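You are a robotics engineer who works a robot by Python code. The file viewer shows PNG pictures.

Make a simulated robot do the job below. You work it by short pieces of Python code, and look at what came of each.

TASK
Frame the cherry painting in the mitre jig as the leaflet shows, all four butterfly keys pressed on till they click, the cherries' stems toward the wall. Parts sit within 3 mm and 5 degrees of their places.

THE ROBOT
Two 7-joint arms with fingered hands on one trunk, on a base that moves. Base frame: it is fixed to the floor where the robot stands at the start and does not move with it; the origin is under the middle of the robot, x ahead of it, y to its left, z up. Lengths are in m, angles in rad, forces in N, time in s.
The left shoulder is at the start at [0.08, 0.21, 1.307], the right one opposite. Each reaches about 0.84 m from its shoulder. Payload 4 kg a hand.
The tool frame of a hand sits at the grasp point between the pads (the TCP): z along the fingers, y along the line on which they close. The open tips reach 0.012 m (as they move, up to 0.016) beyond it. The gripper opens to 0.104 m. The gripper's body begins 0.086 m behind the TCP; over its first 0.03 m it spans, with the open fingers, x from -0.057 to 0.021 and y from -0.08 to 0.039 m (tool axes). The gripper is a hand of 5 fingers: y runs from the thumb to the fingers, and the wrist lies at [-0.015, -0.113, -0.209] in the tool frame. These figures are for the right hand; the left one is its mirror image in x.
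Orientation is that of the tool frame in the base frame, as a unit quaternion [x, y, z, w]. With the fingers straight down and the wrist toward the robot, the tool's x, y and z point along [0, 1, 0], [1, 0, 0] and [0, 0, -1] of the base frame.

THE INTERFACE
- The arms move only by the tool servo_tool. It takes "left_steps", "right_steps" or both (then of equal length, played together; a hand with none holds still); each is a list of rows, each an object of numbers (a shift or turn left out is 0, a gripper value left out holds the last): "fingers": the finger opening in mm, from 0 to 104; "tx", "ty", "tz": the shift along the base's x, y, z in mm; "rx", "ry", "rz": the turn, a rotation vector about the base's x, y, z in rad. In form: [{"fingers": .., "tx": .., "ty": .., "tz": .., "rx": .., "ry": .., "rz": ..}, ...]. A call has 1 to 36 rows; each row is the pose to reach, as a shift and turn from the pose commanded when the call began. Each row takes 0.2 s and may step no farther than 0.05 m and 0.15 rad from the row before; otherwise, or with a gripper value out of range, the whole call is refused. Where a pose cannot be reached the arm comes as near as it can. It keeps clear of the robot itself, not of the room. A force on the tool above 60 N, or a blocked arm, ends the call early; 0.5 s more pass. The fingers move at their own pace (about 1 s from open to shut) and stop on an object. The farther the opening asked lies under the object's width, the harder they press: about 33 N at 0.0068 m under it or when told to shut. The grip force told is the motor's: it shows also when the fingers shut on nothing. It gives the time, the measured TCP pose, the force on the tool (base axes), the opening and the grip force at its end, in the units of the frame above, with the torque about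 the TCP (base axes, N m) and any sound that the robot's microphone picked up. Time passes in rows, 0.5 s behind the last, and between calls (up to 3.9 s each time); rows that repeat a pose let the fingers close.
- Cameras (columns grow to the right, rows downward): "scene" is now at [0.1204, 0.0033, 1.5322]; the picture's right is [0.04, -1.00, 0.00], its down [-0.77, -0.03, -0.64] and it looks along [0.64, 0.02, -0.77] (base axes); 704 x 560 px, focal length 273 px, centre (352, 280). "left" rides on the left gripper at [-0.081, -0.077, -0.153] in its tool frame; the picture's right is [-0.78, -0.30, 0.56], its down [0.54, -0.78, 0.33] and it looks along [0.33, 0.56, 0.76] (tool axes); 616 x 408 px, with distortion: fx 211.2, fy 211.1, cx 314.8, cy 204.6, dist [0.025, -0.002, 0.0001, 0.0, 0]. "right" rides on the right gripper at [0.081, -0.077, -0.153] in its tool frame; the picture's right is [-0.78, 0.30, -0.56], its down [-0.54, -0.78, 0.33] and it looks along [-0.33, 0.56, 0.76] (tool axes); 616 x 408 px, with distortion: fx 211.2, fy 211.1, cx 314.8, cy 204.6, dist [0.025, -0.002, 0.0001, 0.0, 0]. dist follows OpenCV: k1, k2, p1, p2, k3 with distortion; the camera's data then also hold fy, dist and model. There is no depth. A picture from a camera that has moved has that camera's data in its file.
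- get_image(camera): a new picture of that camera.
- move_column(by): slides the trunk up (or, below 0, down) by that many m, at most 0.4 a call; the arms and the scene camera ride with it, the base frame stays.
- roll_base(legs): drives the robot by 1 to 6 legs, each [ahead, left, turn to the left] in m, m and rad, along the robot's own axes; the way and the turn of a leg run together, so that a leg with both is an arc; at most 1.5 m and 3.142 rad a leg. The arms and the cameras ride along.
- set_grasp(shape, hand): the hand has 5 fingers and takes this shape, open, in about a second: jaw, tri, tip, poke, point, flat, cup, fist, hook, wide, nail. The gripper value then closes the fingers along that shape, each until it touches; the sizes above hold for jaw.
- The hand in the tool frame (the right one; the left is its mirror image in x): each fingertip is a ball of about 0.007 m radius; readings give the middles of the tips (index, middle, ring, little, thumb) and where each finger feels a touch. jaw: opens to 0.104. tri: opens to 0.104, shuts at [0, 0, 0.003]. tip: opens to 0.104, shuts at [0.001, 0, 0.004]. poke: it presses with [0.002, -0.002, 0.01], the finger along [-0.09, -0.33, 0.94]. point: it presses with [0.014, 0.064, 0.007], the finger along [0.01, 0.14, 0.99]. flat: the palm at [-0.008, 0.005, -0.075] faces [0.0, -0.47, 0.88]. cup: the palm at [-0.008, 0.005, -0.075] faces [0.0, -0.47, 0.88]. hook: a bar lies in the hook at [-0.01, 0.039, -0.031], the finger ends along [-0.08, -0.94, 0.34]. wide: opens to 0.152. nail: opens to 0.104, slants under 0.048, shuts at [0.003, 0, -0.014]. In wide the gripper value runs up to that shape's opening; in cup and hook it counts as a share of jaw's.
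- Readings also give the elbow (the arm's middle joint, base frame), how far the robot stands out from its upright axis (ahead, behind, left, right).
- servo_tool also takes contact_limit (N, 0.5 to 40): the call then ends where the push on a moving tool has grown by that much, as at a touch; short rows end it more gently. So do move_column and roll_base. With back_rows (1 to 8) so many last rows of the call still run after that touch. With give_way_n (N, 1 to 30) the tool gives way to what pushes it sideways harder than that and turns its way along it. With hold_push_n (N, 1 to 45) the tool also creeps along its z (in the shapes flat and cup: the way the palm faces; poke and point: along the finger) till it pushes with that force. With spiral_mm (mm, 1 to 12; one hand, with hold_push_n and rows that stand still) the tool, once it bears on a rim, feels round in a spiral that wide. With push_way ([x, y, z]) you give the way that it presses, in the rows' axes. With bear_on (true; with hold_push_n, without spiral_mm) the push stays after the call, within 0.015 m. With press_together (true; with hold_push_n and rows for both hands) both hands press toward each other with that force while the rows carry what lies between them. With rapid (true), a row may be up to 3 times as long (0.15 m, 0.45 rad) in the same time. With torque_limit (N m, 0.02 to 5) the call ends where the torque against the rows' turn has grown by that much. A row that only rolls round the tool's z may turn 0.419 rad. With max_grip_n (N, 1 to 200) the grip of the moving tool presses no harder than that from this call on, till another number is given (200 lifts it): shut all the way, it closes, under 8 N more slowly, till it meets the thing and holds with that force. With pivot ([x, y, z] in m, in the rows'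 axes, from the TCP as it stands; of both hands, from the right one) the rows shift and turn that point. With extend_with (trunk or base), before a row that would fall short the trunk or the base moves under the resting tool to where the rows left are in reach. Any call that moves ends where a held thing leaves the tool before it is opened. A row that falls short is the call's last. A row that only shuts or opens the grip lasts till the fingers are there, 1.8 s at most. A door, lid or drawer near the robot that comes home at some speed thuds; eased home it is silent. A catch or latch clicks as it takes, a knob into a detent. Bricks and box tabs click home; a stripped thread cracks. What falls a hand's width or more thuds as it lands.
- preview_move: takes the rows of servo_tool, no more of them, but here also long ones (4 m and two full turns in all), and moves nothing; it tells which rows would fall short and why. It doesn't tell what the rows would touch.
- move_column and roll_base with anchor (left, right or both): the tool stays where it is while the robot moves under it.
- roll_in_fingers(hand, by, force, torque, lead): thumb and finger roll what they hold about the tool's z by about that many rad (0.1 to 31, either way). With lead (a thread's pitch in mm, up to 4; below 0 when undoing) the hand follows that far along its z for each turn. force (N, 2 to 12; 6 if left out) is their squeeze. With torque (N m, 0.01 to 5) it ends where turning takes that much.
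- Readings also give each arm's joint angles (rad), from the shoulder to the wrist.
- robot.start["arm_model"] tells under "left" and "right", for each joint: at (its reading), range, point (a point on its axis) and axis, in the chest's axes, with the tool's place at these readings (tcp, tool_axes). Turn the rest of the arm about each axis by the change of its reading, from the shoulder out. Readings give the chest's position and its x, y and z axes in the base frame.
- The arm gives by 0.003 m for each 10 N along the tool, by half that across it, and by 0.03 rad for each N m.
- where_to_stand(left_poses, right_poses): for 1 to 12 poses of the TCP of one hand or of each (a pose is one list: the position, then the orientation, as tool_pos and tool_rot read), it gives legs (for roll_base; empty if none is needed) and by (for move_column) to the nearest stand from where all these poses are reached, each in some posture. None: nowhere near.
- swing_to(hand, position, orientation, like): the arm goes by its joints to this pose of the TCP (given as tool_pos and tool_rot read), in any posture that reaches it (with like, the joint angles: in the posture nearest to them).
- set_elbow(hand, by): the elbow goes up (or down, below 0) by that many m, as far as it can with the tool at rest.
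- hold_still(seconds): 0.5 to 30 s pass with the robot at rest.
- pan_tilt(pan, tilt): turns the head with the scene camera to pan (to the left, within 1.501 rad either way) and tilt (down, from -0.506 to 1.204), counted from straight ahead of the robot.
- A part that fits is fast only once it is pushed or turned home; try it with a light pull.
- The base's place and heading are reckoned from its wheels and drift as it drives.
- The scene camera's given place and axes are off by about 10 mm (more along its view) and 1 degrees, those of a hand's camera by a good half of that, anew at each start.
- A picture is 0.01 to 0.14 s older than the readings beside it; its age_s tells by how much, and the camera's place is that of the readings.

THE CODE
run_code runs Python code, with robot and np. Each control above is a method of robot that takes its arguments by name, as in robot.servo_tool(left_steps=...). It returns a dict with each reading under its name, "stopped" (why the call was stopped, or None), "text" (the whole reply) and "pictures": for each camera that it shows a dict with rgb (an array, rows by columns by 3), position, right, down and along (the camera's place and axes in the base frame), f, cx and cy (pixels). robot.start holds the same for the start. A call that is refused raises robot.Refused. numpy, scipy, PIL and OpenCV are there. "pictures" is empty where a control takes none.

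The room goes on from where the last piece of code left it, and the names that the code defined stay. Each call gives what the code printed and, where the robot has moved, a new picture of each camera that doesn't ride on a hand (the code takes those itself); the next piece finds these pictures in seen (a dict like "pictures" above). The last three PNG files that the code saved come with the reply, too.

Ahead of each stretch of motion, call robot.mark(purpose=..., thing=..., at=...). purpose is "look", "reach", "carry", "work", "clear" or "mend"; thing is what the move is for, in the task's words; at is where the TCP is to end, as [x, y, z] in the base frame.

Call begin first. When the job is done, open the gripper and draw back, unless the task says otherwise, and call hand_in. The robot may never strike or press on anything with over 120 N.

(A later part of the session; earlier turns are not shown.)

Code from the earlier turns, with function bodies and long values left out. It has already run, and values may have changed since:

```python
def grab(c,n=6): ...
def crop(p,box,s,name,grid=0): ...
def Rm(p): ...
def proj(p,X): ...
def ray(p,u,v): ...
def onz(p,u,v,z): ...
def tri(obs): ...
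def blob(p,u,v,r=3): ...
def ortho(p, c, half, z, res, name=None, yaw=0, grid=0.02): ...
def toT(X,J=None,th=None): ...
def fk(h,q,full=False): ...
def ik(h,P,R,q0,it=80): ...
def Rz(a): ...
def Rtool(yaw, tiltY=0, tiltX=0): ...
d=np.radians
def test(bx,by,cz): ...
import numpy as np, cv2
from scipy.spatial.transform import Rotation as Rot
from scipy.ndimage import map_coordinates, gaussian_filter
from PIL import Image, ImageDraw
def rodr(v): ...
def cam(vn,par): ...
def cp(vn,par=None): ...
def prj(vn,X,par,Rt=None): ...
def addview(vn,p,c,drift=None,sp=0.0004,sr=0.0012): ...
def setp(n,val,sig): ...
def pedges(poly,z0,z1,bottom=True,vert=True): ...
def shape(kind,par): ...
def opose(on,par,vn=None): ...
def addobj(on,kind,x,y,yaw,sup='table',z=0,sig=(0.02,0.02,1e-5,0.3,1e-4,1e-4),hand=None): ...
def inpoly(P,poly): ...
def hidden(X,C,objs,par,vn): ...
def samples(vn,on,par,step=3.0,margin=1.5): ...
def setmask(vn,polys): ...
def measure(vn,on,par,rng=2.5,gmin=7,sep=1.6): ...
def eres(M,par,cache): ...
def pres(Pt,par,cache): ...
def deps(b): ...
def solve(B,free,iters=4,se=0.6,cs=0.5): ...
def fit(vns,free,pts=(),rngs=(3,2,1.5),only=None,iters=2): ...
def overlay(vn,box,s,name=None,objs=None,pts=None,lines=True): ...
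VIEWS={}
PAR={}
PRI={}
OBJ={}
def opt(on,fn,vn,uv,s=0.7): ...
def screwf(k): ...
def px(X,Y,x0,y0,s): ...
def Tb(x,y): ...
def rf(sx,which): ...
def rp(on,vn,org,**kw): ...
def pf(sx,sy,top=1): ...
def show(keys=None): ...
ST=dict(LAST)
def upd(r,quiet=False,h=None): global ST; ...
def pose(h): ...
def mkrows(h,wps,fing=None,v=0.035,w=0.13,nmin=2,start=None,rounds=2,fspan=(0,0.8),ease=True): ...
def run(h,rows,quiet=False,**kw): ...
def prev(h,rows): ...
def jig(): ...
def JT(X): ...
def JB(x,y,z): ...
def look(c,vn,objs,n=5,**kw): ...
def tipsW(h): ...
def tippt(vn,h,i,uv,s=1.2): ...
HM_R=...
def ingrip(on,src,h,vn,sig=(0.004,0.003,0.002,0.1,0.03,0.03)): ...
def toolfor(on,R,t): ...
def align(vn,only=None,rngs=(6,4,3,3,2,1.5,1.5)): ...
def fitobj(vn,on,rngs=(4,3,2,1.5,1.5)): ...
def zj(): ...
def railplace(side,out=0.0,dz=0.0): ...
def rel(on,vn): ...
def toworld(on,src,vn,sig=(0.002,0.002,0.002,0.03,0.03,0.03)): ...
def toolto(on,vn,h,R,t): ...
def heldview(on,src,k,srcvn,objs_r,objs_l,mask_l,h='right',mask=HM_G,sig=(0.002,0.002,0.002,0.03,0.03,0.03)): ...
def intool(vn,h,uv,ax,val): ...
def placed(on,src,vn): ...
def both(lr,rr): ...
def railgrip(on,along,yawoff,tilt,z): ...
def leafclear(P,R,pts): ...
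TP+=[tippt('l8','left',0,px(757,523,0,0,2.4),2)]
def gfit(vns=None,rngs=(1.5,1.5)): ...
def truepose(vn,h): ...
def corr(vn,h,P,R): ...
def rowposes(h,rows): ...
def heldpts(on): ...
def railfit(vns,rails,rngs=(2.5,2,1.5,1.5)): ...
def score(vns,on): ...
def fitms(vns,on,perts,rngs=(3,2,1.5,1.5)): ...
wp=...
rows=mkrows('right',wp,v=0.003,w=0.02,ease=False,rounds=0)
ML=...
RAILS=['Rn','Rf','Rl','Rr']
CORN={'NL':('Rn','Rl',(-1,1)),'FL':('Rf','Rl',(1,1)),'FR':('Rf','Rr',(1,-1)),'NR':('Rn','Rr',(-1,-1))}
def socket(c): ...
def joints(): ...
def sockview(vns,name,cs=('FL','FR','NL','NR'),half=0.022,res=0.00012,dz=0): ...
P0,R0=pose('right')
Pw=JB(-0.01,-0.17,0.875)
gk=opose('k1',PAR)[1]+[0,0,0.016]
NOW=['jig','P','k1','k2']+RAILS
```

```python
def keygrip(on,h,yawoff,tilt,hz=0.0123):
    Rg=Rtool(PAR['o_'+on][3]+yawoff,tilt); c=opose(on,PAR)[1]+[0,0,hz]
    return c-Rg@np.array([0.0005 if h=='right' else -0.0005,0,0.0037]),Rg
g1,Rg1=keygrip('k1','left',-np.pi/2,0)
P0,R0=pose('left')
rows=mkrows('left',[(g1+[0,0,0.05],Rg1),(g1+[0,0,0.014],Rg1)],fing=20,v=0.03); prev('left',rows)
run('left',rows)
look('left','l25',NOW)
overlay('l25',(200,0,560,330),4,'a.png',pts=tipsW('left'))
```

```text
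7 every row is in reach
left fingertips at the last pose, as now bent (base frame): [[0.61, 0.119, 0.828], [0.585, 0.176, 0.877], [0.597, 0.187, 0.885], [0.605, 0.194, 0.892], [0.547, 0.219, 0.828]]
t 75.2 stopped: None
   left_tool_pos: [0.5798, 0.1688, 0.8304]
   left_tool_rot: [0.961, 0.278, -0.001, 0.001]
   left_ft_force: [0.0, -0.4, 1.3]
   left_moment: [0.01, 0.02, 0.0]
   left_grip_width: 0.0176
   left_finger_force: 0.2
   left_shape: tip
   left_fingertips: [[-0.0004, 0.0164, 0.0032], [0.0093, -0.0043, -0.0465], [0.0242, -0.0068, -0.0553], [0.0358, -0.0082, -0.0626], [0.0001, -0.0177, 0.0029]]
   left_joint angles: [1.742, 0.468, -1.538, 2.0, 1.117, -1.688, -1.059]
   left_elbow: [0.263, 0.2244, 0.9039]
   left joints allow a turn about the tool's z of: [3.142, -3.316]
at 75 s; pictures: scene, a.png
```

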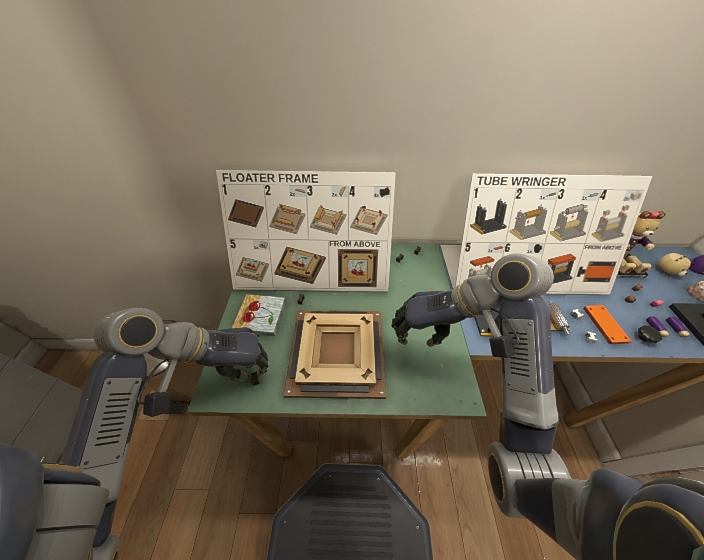

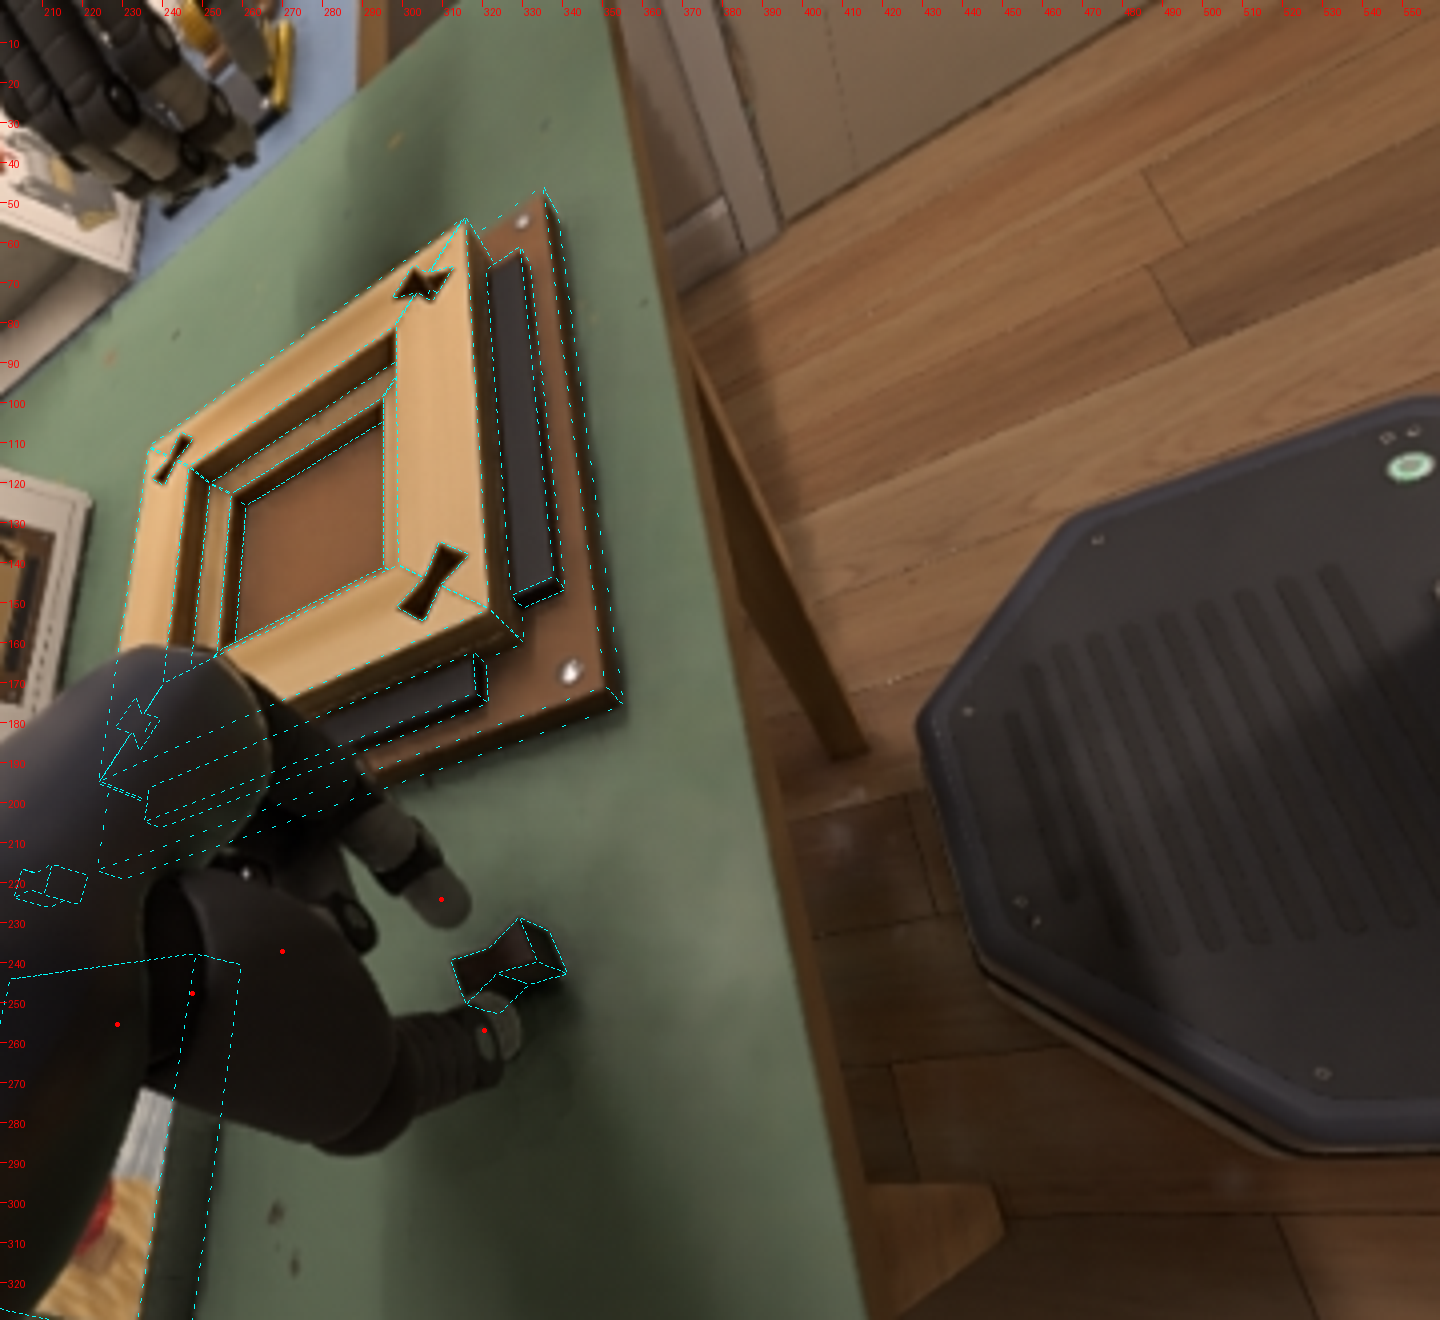

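```python
HT_L=[(205,170),(240,157),(262,163),(308,203),(320,225),(312,235),(300,240),(300,250),(322,245),(333,255),(327,275),(290,293),(240,280),(200,350),(100,408),(0,408),(0,250)]
setmask('l25',[HT_L]); align('l25')
TP+=[tippt('l25','left',0,(310,224.7),0.8),tippt('l25','left',4,(321.5,256),1.5),tippt('l24','left',0,(298.3,192),0.8)]
for v in ('r8','l8'): VIEWS[v]['objs']=[o for o in VIEWS[v]['objs'] if o!='Rn']
setmask('r8',[HM_R,[(130,0),(260,0),(205,36)]]); VIEWS['l8']['objs']=['jig','A','k1']; setmask('l8',[[(262,160),(325,205),(325,240),(335,255),(335,300),(200,300)],[(215,60),(275,60),(275,118),(262,130),(215,140)],[(349,78),(364,155),(333,143),(331,108)]])
USE=['s1','l1','r1','r2','r3','l2','r5','l5','r8','l8','r24','l24','s24','l25']
fr=gfit(USE); show(fr); joints()
g1,Rg1=keygrip('k1','left',-np.pi/2,0); w=corr('l25','left',g1,Rg1); print(w[0]-pose('left')[0],Rot.from_matrix(w[1]@pose('left')[1].T).as_rotvec())
```

```text
l25 res 0.13 [-0.5 -0.   0.6 -0.7 -0.6 -0.7] 579
res 0.13378921278714992
m_scene [-4.2  5.7 13.6  1.4 11.1  0.4] [1.3 1.3 0.9 2.2 2.1 1.6]
m_left [-0.2  2.5 -7.8 -7.9  6.   7.1] [0.4 0.4 0.6 0.9 0.9 1. ]
m_right [ -1.   -1.5 -11.5   5.6   1.9  -8.8] [0.3 0.3 0.5 0.9 0.8 0.9]
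zt [800.1] [0.5]
d_jig [104.5  11.6  82.9  13.5  69.7   6.7  95.5   0.6] [0.1 0.1 0.1 0.1 0.1 0.1 0.2 0.4]
d_rail [164.   29.9  14.1  18.7   7.8  25.4   3.8   6.9  11.2  10.6] [0.2 0.  0.  0.1 0.1 0.1 0.1 0.1 0.  0.2]
d_key [10.8  3.3  6.1 15.5] [0.1 0.2 0.1 0.2]
d_paint [50.9 51.  18.5] [0.1 0.1 0.2]
v_s1 [-0.1  0.1  0.1 -0.2 -0.2 -0. ] [0.6 0.6 0.6 1.3 1.3 1.3]
v_l1 [ 0.6  0.3  0.6 -0.8 -0.1 -0.1] [0.4 0.4 0.3 1.1 1.1 0.8]
v_r1 [ 0.3  0.1 -0.7 -0.8 -0.4 -0.1] [0.4 0.4 0.3 1.  1.2 0.7]
v_r2 [ 0.6 -0.4  0.2  0.4 -0.8 -1.1] [0.4 0.4 0.2 1.3 1.  0.7]
v_r3 [-0.5  0.4  0.7  0.1  0.3  0.8] [0.3 0.3 0.2 1.  0.8 0.7]
v_l2 [ 0.1  0.  -0.6  0.3  1.6 -0.1] [0.4 0.4 0.3 1.1 1.1 0.8]
v_r5 [ 0.3  0.  -0.1 -0.2 -0.7 -1.1] [0.3 0.3 0.3 0.8 0.9 0.7]
v_l5 [-0.2  0.1 -0.5 -0.   0.9 -0.2] [0.3 0.3 0.3 0.9 1.  0.8]
v_r8 [ 0.3 -0.  -0.1 -0.4 -0.6  0.1] [0.3 0.3 0.2 0.8 0.8 0.7]
v_l8 [-0.1  0.1  0.1 -0.6  0.1  0.2] [0.3 0.3 0.4 0.8 0.9 0.9]
v_r24 [-0.1 -0.5 -0.3 -0.7  0.4 -0.2] [0.3 0.3 0.3 0.8 1.  0.8]
v_l24 [ 0.1 -0.1  0.1 -0.1 -0.4  0.2] [0.3 0.3 0.4 0.9 0.9 0.9]
v_s24 [ 0.  -0.  -0.1  0.   0.1 -0. ] [0.4 0.4 0.4 1.1 1.1 1.1]
v_l25 [-0.3 -0.   0.4 -0.4 -0.2 -0.2] [0.3 0.3 0.3 0.8 0.9 0.8]
o_Rl [666.4  95.7   0.  235.    0.    0. ] [0.4 0.3 0.  3.  0.  0. ]
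o_jig [685.9  16.7   0.  237.2   0.   -0. ] [0.2 0.2 0.  1.  0.1 0.1]
o_B [ 733.  -191.8    0.   219.3   -0.    -0. ] [0.3 0.3 0.  1.5 0.1 0.1]
o_P [  727.9   229.2     0.  -1422.4    -0.      0. ] [0.3 0.3 0.  2.  0.1 0.1]
o_k4 [1062.9 -130.3    0.  -271.2   -0.    -0. ] [ 0.7  0.5  0.  30.3  0.1  0.1]
o_k2 [798.  148.2   0.   78.1  -0.    0. ] [ 0.3  0.3  0.  15.7  0.1  0.1]
o_A [ 713.8 -152.5    0.  3357.3    0.     0. ] [0.2 0.2 0.  1.1 0.1 0.1]
o_Rr [  705.7   -63.4     0.  -2905.8     0.      0. ] [0.4 0.3 0.  3.  0.  0. ]
o_B5 [ 604.    -3.5  829.1 1854.6   24.9   -4.7] [0.3 0.2 0.5 2.  6.4 4. ]
o_k3 [1015.5  -82.2    0.  -418.3    0.     0. ] [ 0.7  0.5  0.  55.9  0.1  0.1]
o_Rn [ 605.7   -3.     0.  1806.3    0.     0. ] [0.2 0.3 0.  1.9 0.  0. ]
o_C [900.3 -90.3   0.  211.1  -0.   -0. ] [0.3 0.3 0.  1.3 0.1 0.1]
o_k1 [578.9 166.5   0.  571.7   0.   -0. ] [ 0.3  0.3  0.  12.6  0.1  0.1]
o_D [ 946.6 -149.2    0.   280.8   -0.    -0. ] [0.3 0.3 0.  1.3 0.1 0.1]
o_Rf [  765.9    36.2     0.  -1329.6     0.      0. ] [0.3 0.5 0.  3.6 0.  0. ]
NL [-64.5  63.7] offset 0.14 gap -0.10
FL [63.9 63.7] offset 1.01 gap -0.25
FR [ 64.6 -64.3] offset -0.38 gap 0.57
NR [-64.2 -64.4] offset 0.77 gap 0.85
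[-0.0003 -0.002  -0.0147] [ 0.0029 -0.0011  0.0087]
at 75 s; pictures: none, as the robot has not moved
```

```python
rows=mkrows('left',[(w[0]+[0,0,0.009],w[1]),w],v=0.006,ease=False,rounds=0)
run('left',rows+[rows[-1],dict(rows[-1],fingers=0)],max_grip_n=10)
look('left','l26',NOW); look('right','r26',NOW)
overlay('l26',(270,190,360,290),12,'a.png',pts=tipsW('left')); overlay('r26',(290,40,380,130),10,'b.png',pts=tipsW('left'))
```

```text
t 77.7 stopped: None
   left_tool_pos: [0.5785, 0.1666, 0.8164]
   left_tool_rot: [0.959, 0.283, -0.002, 0.001]
   left_ft_force: [0.6, 0.4, -0.7]
   left_mean force: [0.06, -0.01, 0.11]
   left_moment: [-0.02, -0.01, 0.04]
   left_grip_width: 0.0038
   left_finger_force: 9.1
   left_shape: tip
   left_fingertips: [[-0.0007, 0.0067, 0.0045], [0.0093, -0.004, -0.053], [0.0247, -0.0073, -0.0606], [0.0356, -0.0085, -0.0657], [-0.0008, -0.009, 0.0026]]
   left_touch: [[-0.0011, 0.0031, 0.0039], -, -, -, [-0.0014, -0.0051, 0.0026]]
   left_joint angles: [1.817, 0.438, -1.614, 1.988, 1.08, -1.665, -1.094]
   left_elbow: [0.26, 0.2137, 0.903]
   left joints allow a turn about the tool's z of: [3.142, 0.0]
at 78 s; pictures: scene, a.png, b.png
```

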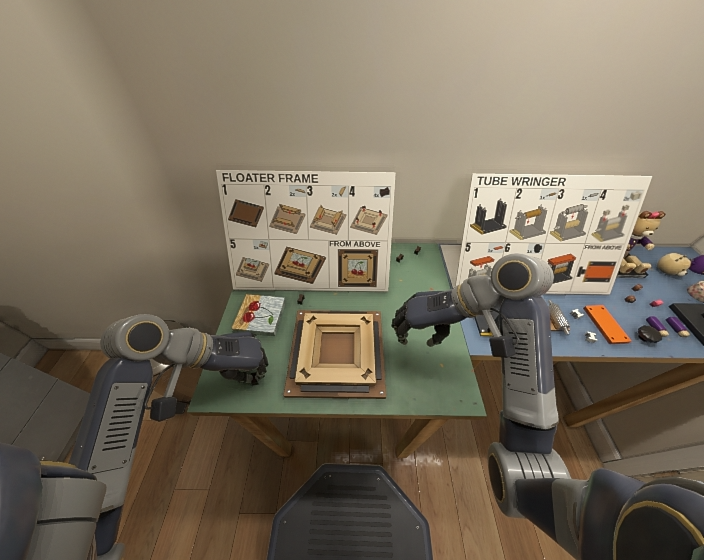

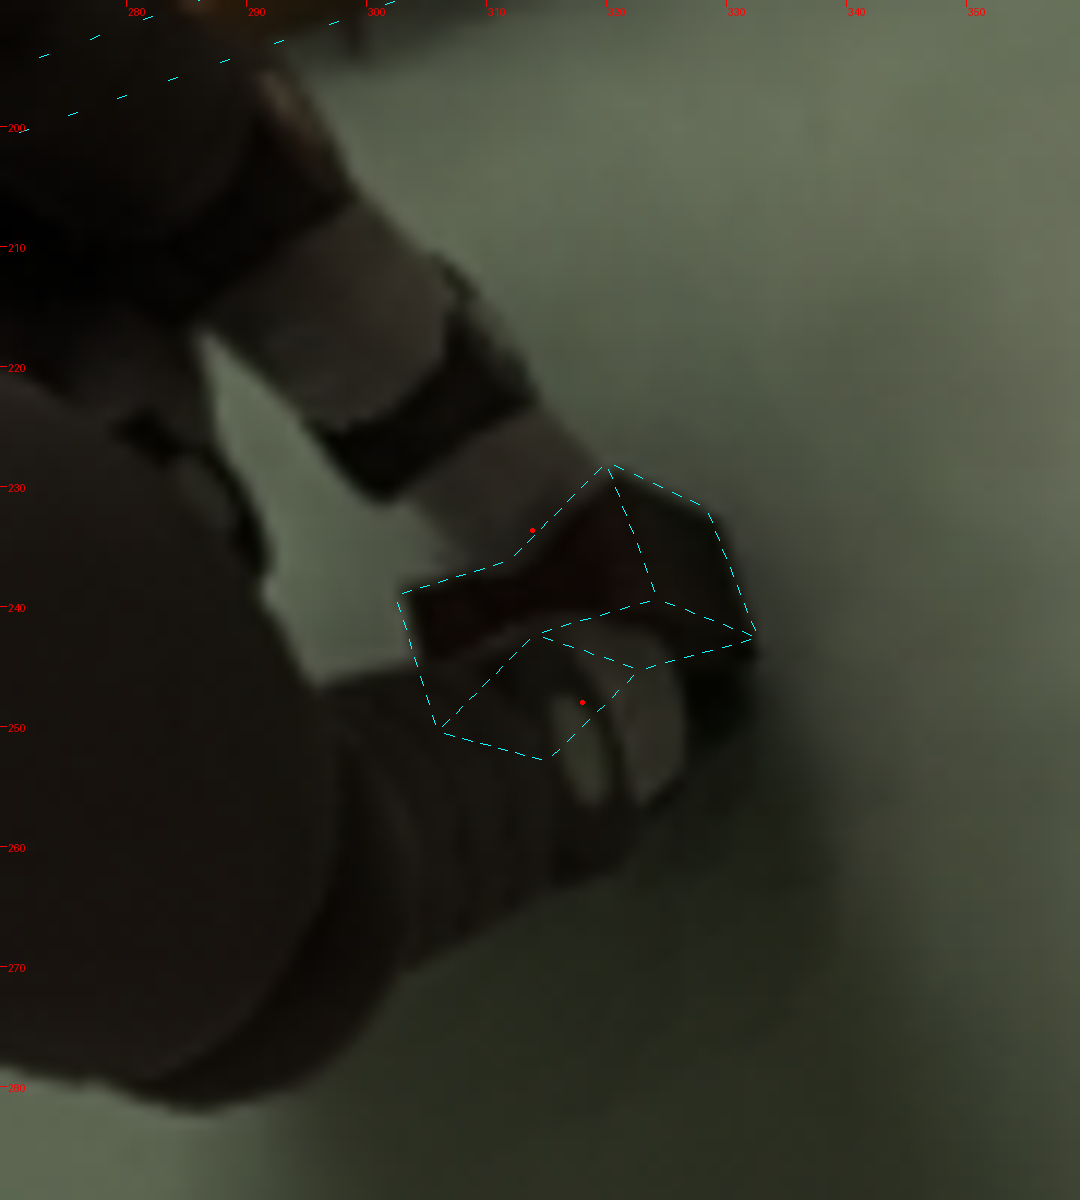

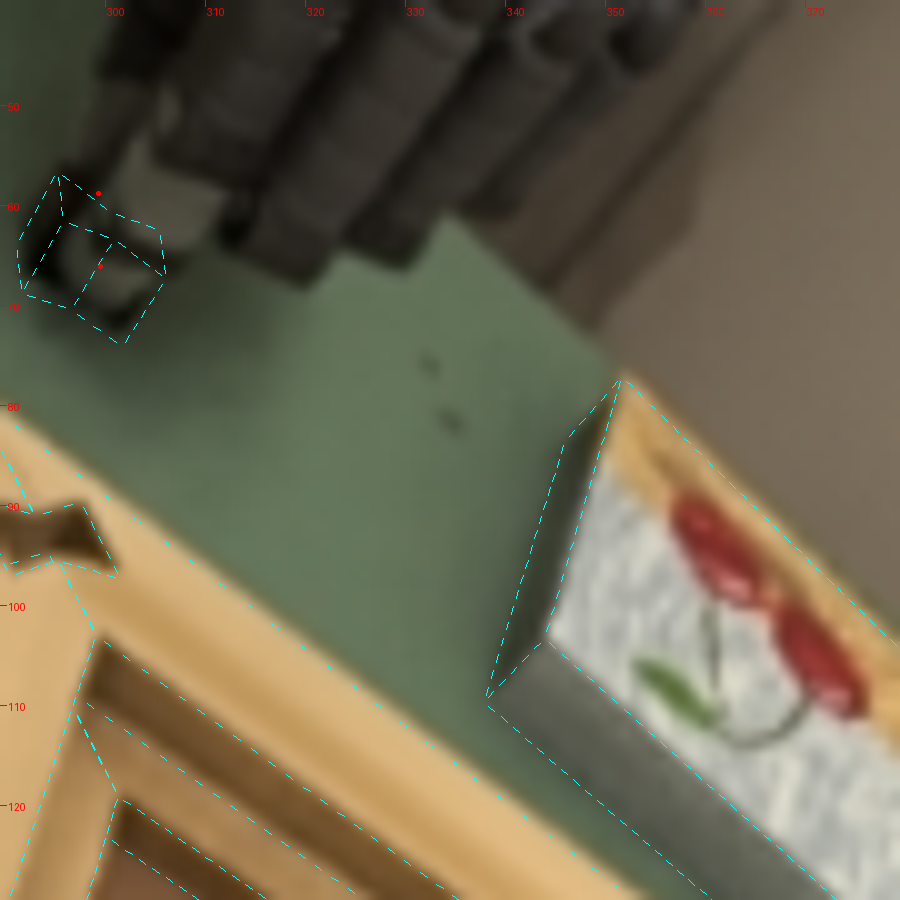

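```python
HG_L=[(205,170),(240,157),(262,163),(300,203),(317,226),(308,234),(302,236),(300,243),(313,241),(325,242),(328,248),(333,247),(327,275),(290,293),(240,280),(200,350),(100,408),(0,408),(0,250)]
setmask('l26',[HG_L]); align('l26',only=['jig']+RAILS)
ingrip('k1h','k1','left','l26',sig=(0.001,0.001,0.0004,0.05,0.02,0.02)); VIEWS['l26']['objs']=['jig']+RAILS+['k1h']; show(['o_k1h']); fitobj('l26','k1h',rngs=(2,1.5,1.5))
KYAW={'NL':45,'FR':45,'FL':-45,'NR':-45}
def keyplace(c,dz,flip=0):
    X=socket(c)[0]; return Rz(jig()[1]+d(KYAW[c])+flip*np.pi),X+[0,0,dz]
P1,R1=toolfor('k1h',*keyplace('NL',0.004)); P0,R0=pose('left')
rows=mkrows('left',[(P0+[0,0,0.045],R0),(P1+[0,0,0.012],R1),(P1,R1)],v=0.025); prev('left',rows)
```

```text
l26 res 0.13 [ 0.6 -0.2 -0.5  0.8  0.6  0.7] 543
o_k1h [  0.3  -0.3 -16.3  -2.2   0.8  -4.4] [ 0. -0. -0. -0.  0. -0.]
res 0.23 9 o_k1h [  0.2   0.1 -16.3 -34.3  -0.3  -7. ] [ 0.4  0.5  0.4 37.8 19.3 19.4]
8 every row is in reach
left fingertips at the last pose, as now bent (base frame): [[0.614, 0.058, 0.846], [0.61, 0.072, 0.903], [0.615, 0.088, 0.911], [0.62, 0.098, 0.916], [0.6, 0.068, 0.848]]
at 78 s; pictures: scene
```

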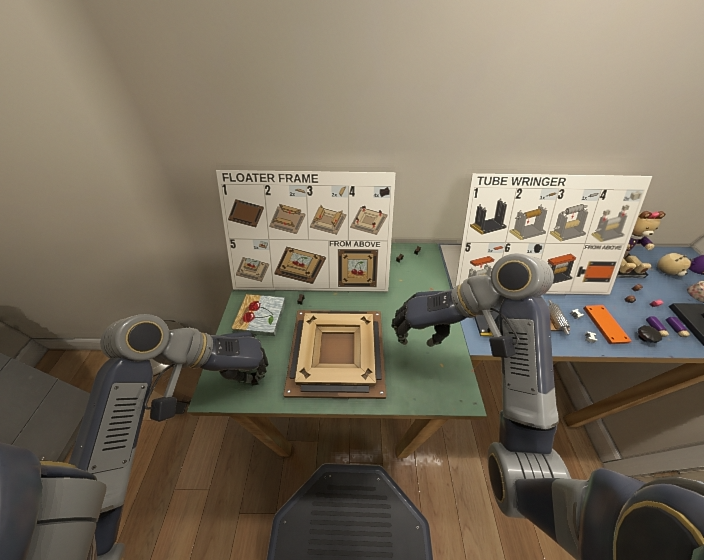

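```python
PAR['o_k1h'][3]=-0.01
P1,R1=toolfor('k1h',*keyplace('NL',0.004))
rows=mkrows('left',[(P0+[0,0,0.045],R0),(P1+[0,0,0.012],R1),(P1,R1)],v=0.025)
robot.mark(purpose='carry',thing='first butterfly key',at=list(P1-[0,0,0.008]))
run('left',rows)
FR_=['jig']+RAILS
look('left','l27',FR_+['k1h'],n=10); setmask('l27',[HG_L]); align('l27')
look('right','r27',FR_+['P','k2','k1h'],n=10); look('scene','s27',FR_+['k1h'],n=10)
def gam(im,g=0.55): return Image.fromarray((255*(np.array(im)/255.)**g).astype(np.uint8))
def zoom(vn,X,half,s,name=None,g=0.6,objs=None):
    u=prj(vn,np.array(X),PAR).round().astype(int); box=(u[0]-half,u[1]-half,u[0]+half,u[1]+half)
    a=gam(overlay(vn,box,s,lines=False),g); b=gam(overlay(vn,box,s,objs=objs),g)
    im=Image.fromarray(np.hstack([np.array(a),np.array(b)]))
    if name: im.save(name)
    return im
X=socket('NL')[0]+[0,0,0.008]
zoom('l27',X,30,12,'a.png'); zoom('r27',X,24,15,'b.png'); zoom('s27',X,18,20,'c.png')
```

```text
t 79.8 stopped: None
   left_tool_pos: [0.608, 0.0637, 0.8498]
   left_tool_rot: [0.87, 0.493, -0.001, 0.0]
   left_ft_force: [-0.9, -0.6, -0.5]
   left_moment: [0.02, -0.01, 0.01]
   left_grip_width: 0.0038
   left_finger_force: 10.1
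   left_shape: tip
   left_fingertips: [[-0.0007, 0.0067, 0.0045], [0.0092, -0.002, -0.058], [0.0254, -0.0042, -0.0665], [0.0369, -0.0058, -0.0705], [-0.0005, -0.0099, 0.0028]]
   left_touch: [[-0.0006, 0.0023, 0.0046], -, -, -, [-0.0009, -0.005, 0.0029]]
   left_joint angles: [1.648, 0.447, -1.958, 2.267, 0.579, -1.407, -0.169]
   left_elbow: [0.2788, 0.2322, 0.9107]
   left joints allow a turn about the tool's z of: [3.84, -1.571]
l27 res 0.11 [-0.   0.3  0.6 -0.1 -0.3  0.1] 518
at 80 s; pictures: scene, a.png, b.png, c.png
```

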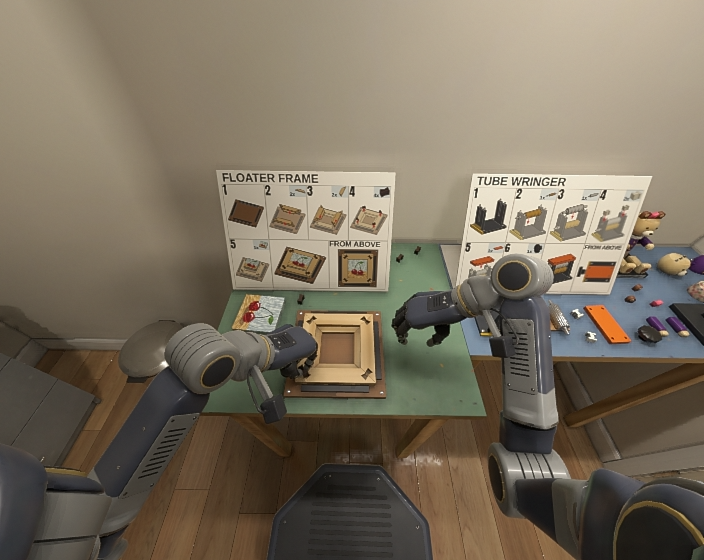

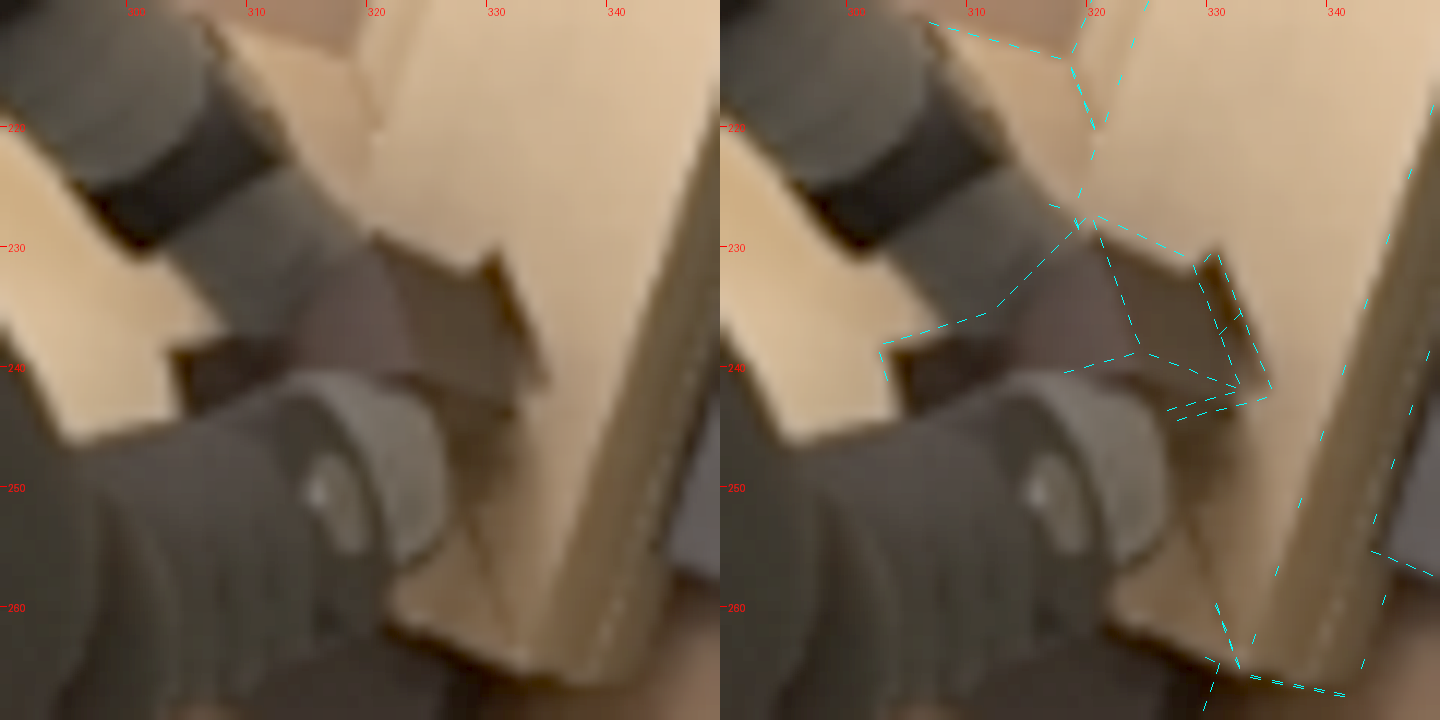

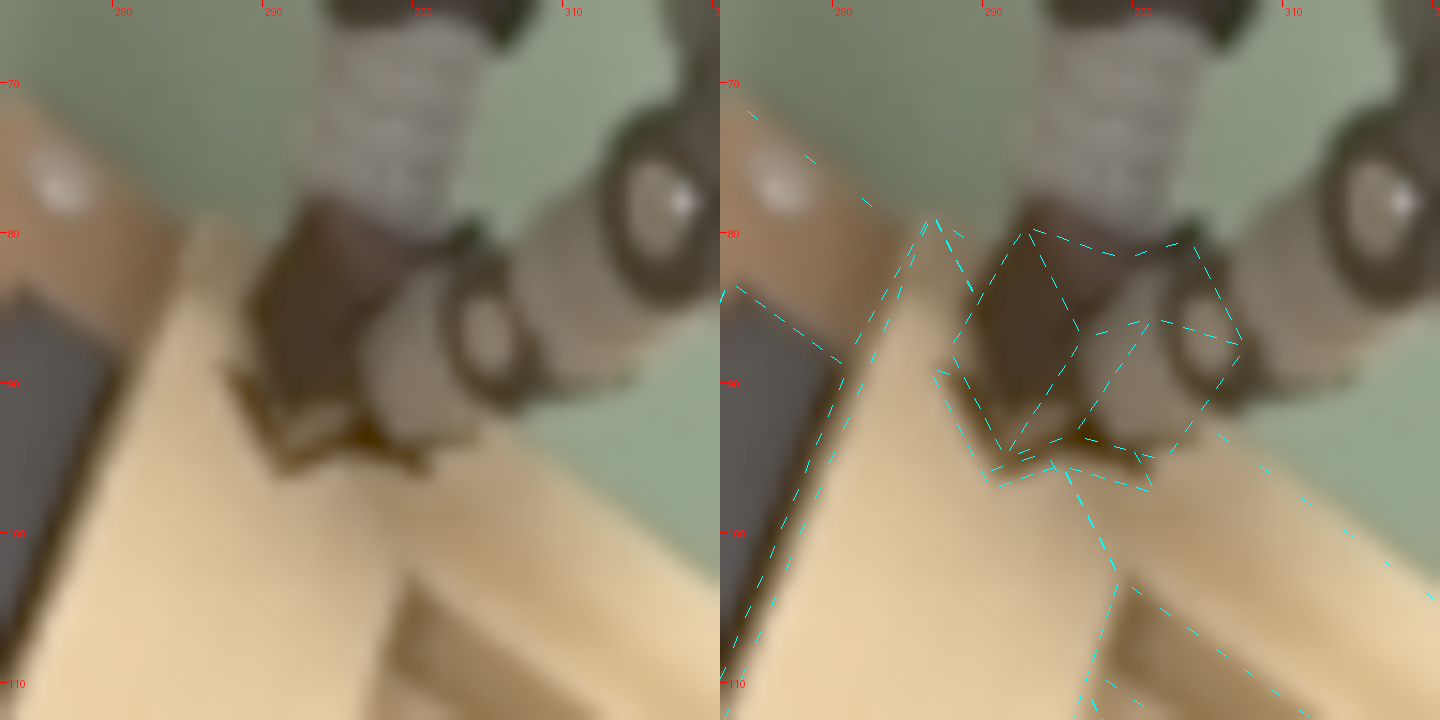

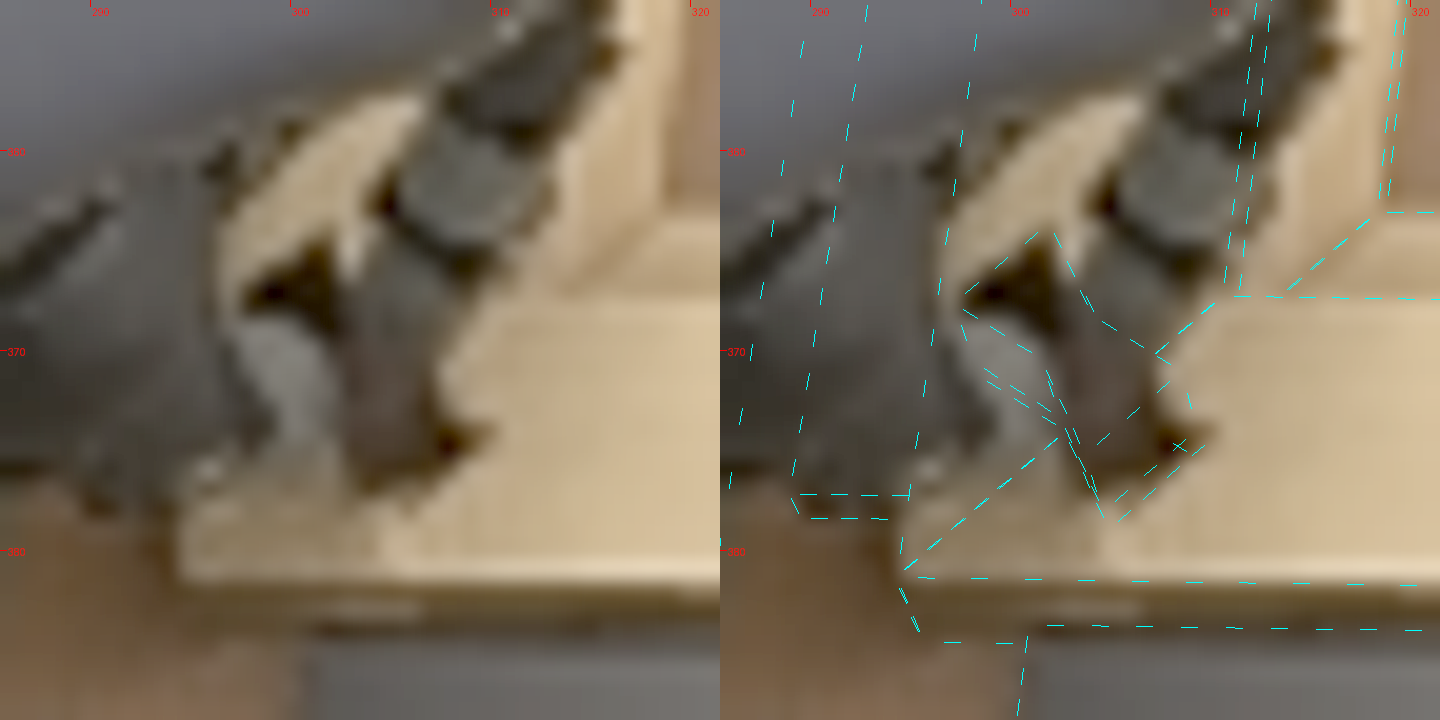

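```python
def zp(vn,X,half,s,pts):
    u=prj(vn,np.array(X),PAR).round().astype(int); return [(u[0]-half+a/s-.5,u[1]-half+b/s-.5) for a,b in pts]
def gimg(vn,g=0.6): VIEWS[vn]['img']=gaussian_filter((255*(VIEWS[vn]['p']['rgb']/255.)**g).astype(np.float32),(0.3,0.3,0))
LH_in_r=[(230,0),(400,0),(400,95),(318,88),(312,78),(290,76),(285,60),(230,60)]
setmask('r27',[HM_R,LH_in_r,[(296,82),(318,82),(315,94),(297,95)]]); align('r27',only=['jig']+RAILS)
setmask('s27',[[(200,300),(305,320),(318,345),(316,362),(308,368),(302,368),(302,378),(280,385),(200,400)],[(378,230),(520,230),(520,420),(392,420),(388,350),(378,340)]]); align('s27',only=['jig']+RAILS)
toworld('K27','k1h','l27',sig=(0.0015,0.0015,0.0005,0.05,0.03,0.03))
for vn in ('l27','r27','s27'): VIEWS[vn]['objs'][-1]='K27'; gimg(vn)
setmask('l27',[HG_L[:4]+[(317,224),(311,229),(304,231),(298,240),(298,245),(306,244),(313,241),(322,241),(327,246),(327,275)]+HG_L[13:]])
setmask('r27',[HM_R,[(230,0),(400,0),(400,95),(315,94),(297,95),(296,88),(299,82),(303,80),(303,76),(290,76),(285,60),(230,60)]])
setmask('s27',[[(200,300),(305,320),(318,345),(316,362),(308,368),(303,368),(303,363),(295,363),(295,368),(301,369),(302,376),(280,385),(200,400)],[(378,230),(520,230),(520,420),(392,420),(388,350),(378,340)]])
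import types
_samples=samples
def samples(vn,on,par,step=3.0,margin=1.5):
    if OBJ[on]['kind']=='key' and step==3.0: step,margin=1.3,1.3
    return _samples(vn,on,par,step,margin)
def keyrel(on,c,vn):
    R,t=opose(on,PAR,vn); Rs,ts=keyplace(c,0); Rl=Rs.T@R; yaw=np.arctan2(Rl[1,0],Rl[0,0]); rv=Rot.from_matrix(Rz(-yaw)@Rl).as_rotvec()
    print(on,'vs socket',c,'(long, across, up) mm',np.round(Rs.T@(t-ts)*1000,2),'yaw %.1f'%np.degrees(yaw),'tilt',np.round(np.degrees(rv[:2]),1))
keyrel('K27','NL','l27')
fitobj(['l27','r27','s27'],'K27',rngs=(2.5,2,1.5,1.5)); keyrel('K27','NL','l27')
dk=PAR['d_key'].copy(); PRI['d_key']=(dk.copy(),np.array([0.0004,0.0004,0.0004,0.0008]))
fit(['l27','r27','s27'],['o_K27','d_key'],rngs=(1.5,1.5),only=['K27'],iters=3); show(['o_K27','d_key']); keyrel('K27','NL','l27')
zoom('l27',X,30,12,'a.png'); zoom('r27',X,24,15,'b.png'); zoom('s27',X,18,20,'c.png')
```

```text
r27 res 0.22 [-0.  -0.4 -0.2 -1.2  0.6 -0.2] 567
s27 res 0.18 [ 0.   0.  -0.1  0.2  0.2 -0.2] 474
K27 vs socket NL (long, across, up) mm [0.59 0.59 3.59] yaw -0.1 tilt [ 0.  -0.3]
res 0.22 73 o_K27 [606.7  64.8 834.3 972.7   9.4  13.1] [ 0.3  0.3  0.3 19.4 25.1 18.5]
K27 vs socket NL (long, across, up) mm [0.5  2.02 3.82] yaw -2.9 tilt [0.5 0.7]
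o_K27 [606.6  64.8 834.3 983.1   5.2   4.4] [ 0.3  0.3  0.4 23.7 25.3 20.1]
d_key [10.5  3.2  6.1 15.6] [0.2 0.4 0.2 0.5]
K27 vs socket NL (long, across, up) mm [0.4  2.06 3.81] yaw -2.3 tilt [0.3 0.2]
at 80 s; pictures: a.png, b.png, c.png
```

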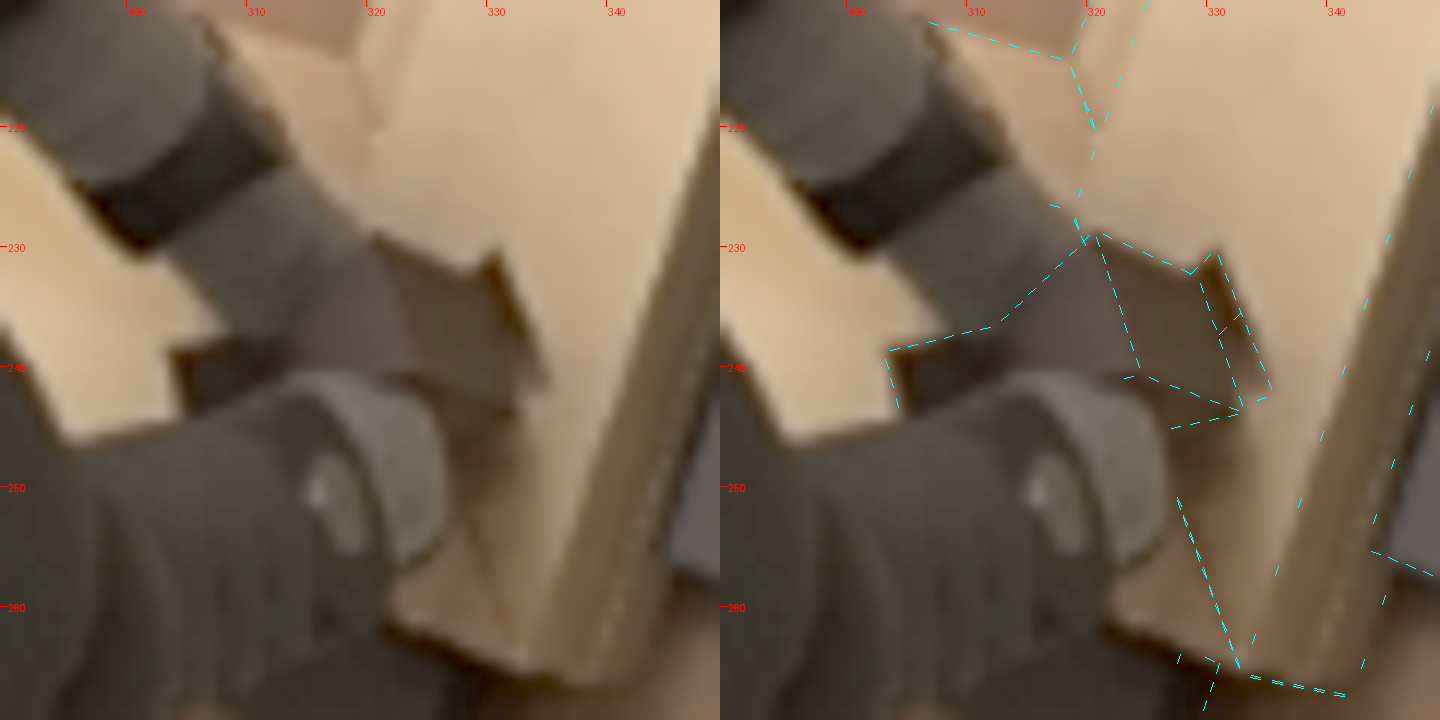

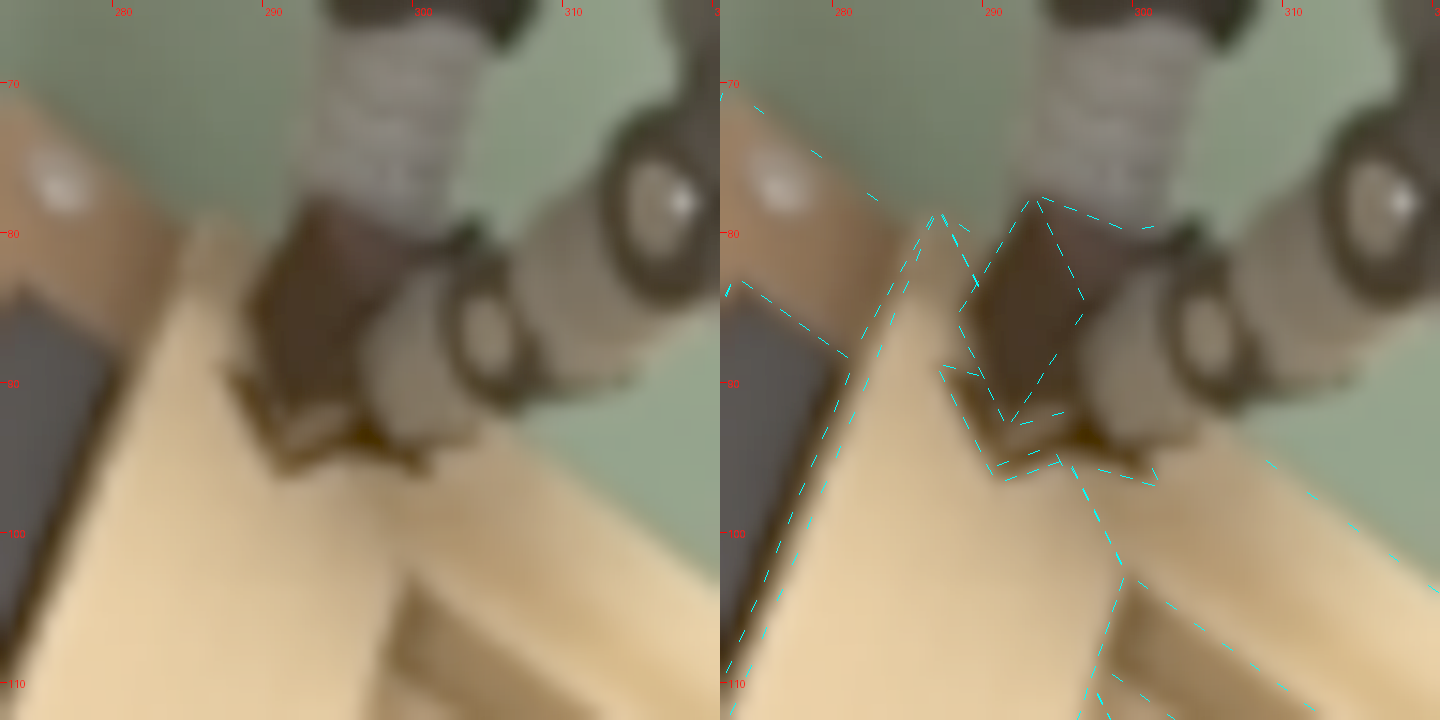

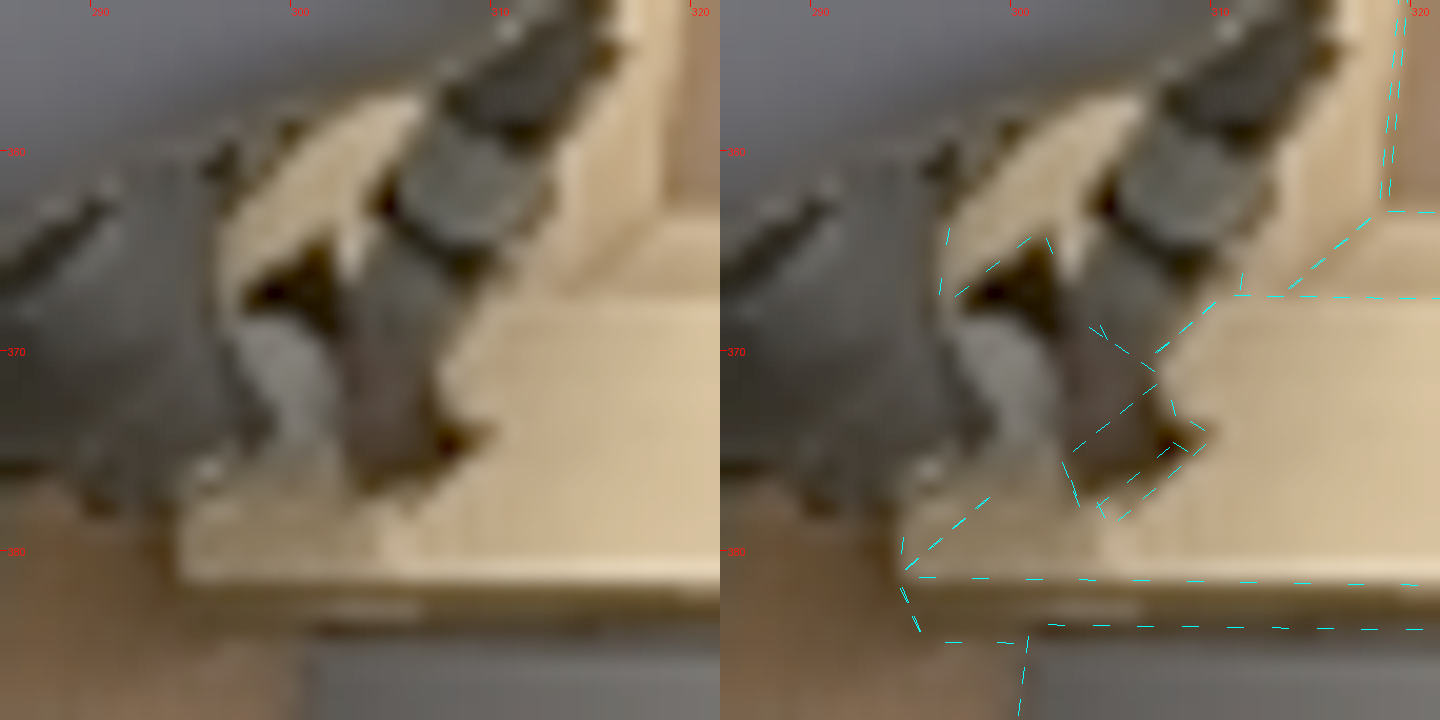

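```python
w=toolto('K27','l27','left',*keyplace('NL',0.0012))
rows=mkrows('left',[w],v=0.002,w=0.02,ease=False,rounds=0); print(rows[-1])
run('left',rows,quiet=True); print(ST['left_tool_pos'],ST['left_ft_force'],ST['left_touch'])
MK={'l':VIEWS['l27']['mask'],'r':VIEWS['r27']['mask'],'s':VIEWS['s27']['mask']}
def keyview(k,src,srcvn,h,c,cams,masks,extra=(),sig=(0.001,0.001,0.0006,0.04,0.03,0.03)):
    on='K%d'%k; ingrip('tmp',src,h,srcvn); vs=[]
    for cm in cams:
        vn=cm[0]+str(k); look(cm,vn,FR_+list(extra)+['tmp'],n=10); VIEWS[vn]['mask']=masks[cm[0]]
        align(vn,only=FR_,rngs=(4,3,2,1.5,1.5)); gimg(vn); vs.append(vn)
    toworld(on,'tmp',h[0]+str(k),sig)
    for vn in vs: VIEWS[vn]['objs'][-1]=on
    keyrel(on,c,vs[0]); fitobj(vs,on,rngs=(2,1.5,1.5)); keyrel(on,c,vs[0])
    X=socket(c)[0]+[0,0,0.006]
    for vn,n in zip(vs,'abc'): zoom(vn,X,*{h[0]:(30,12),'s':(18,20)}.get(vn[0],(24,15)),n+'.png')
keyview(28,'K27','l27','left','NL',['left','right','scene'],MK)
```

```text
{'tx': 1.4878494427098543, 'ty': -1.3728829490499694, 'tz': -2.5995936290854615, 'rx': 0.0008791894251117408, 'ry': -0.0067151043668671985, 'rz': 0.039546834008506386}
[0.6097, 0.06, 0.8482] [-0.3, -0.4, -0.3] [[-0.0012, 0.0032, 0.0043], None, None, None, [-0.001, -0.0052, 0.0025]]
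l28 res 0.12 [ 0.4  0.2  0.1 -0.9  0.2  1.2] 525
r28 res 0.22 [-0.  -0.3 -0.2 -1.1  0.5 -0.2] 564
s28 res 0.21 [ 0.1  0.1 -0.1  0.3  0.3 -0.4] 473
K28 vs socket NL (long, across, up) mm [-1.59 -1.55  2.28] yaw 0.1 tilt [0.2 0.1]
res 0.17 75 o_K28 [ 608.4   61.6  831.9 1021.4    2.7    1.7] [ 0.3  0.2  0.3 18.4 23.8 17.2]
K28 vs socket NL (long, across, up) mm [-1.37 -1.1   1.4 ] yaw -0.1 tilt [0.2 0.1]
at 81 s; pictures: scene, a.png, b.png, c.png
```

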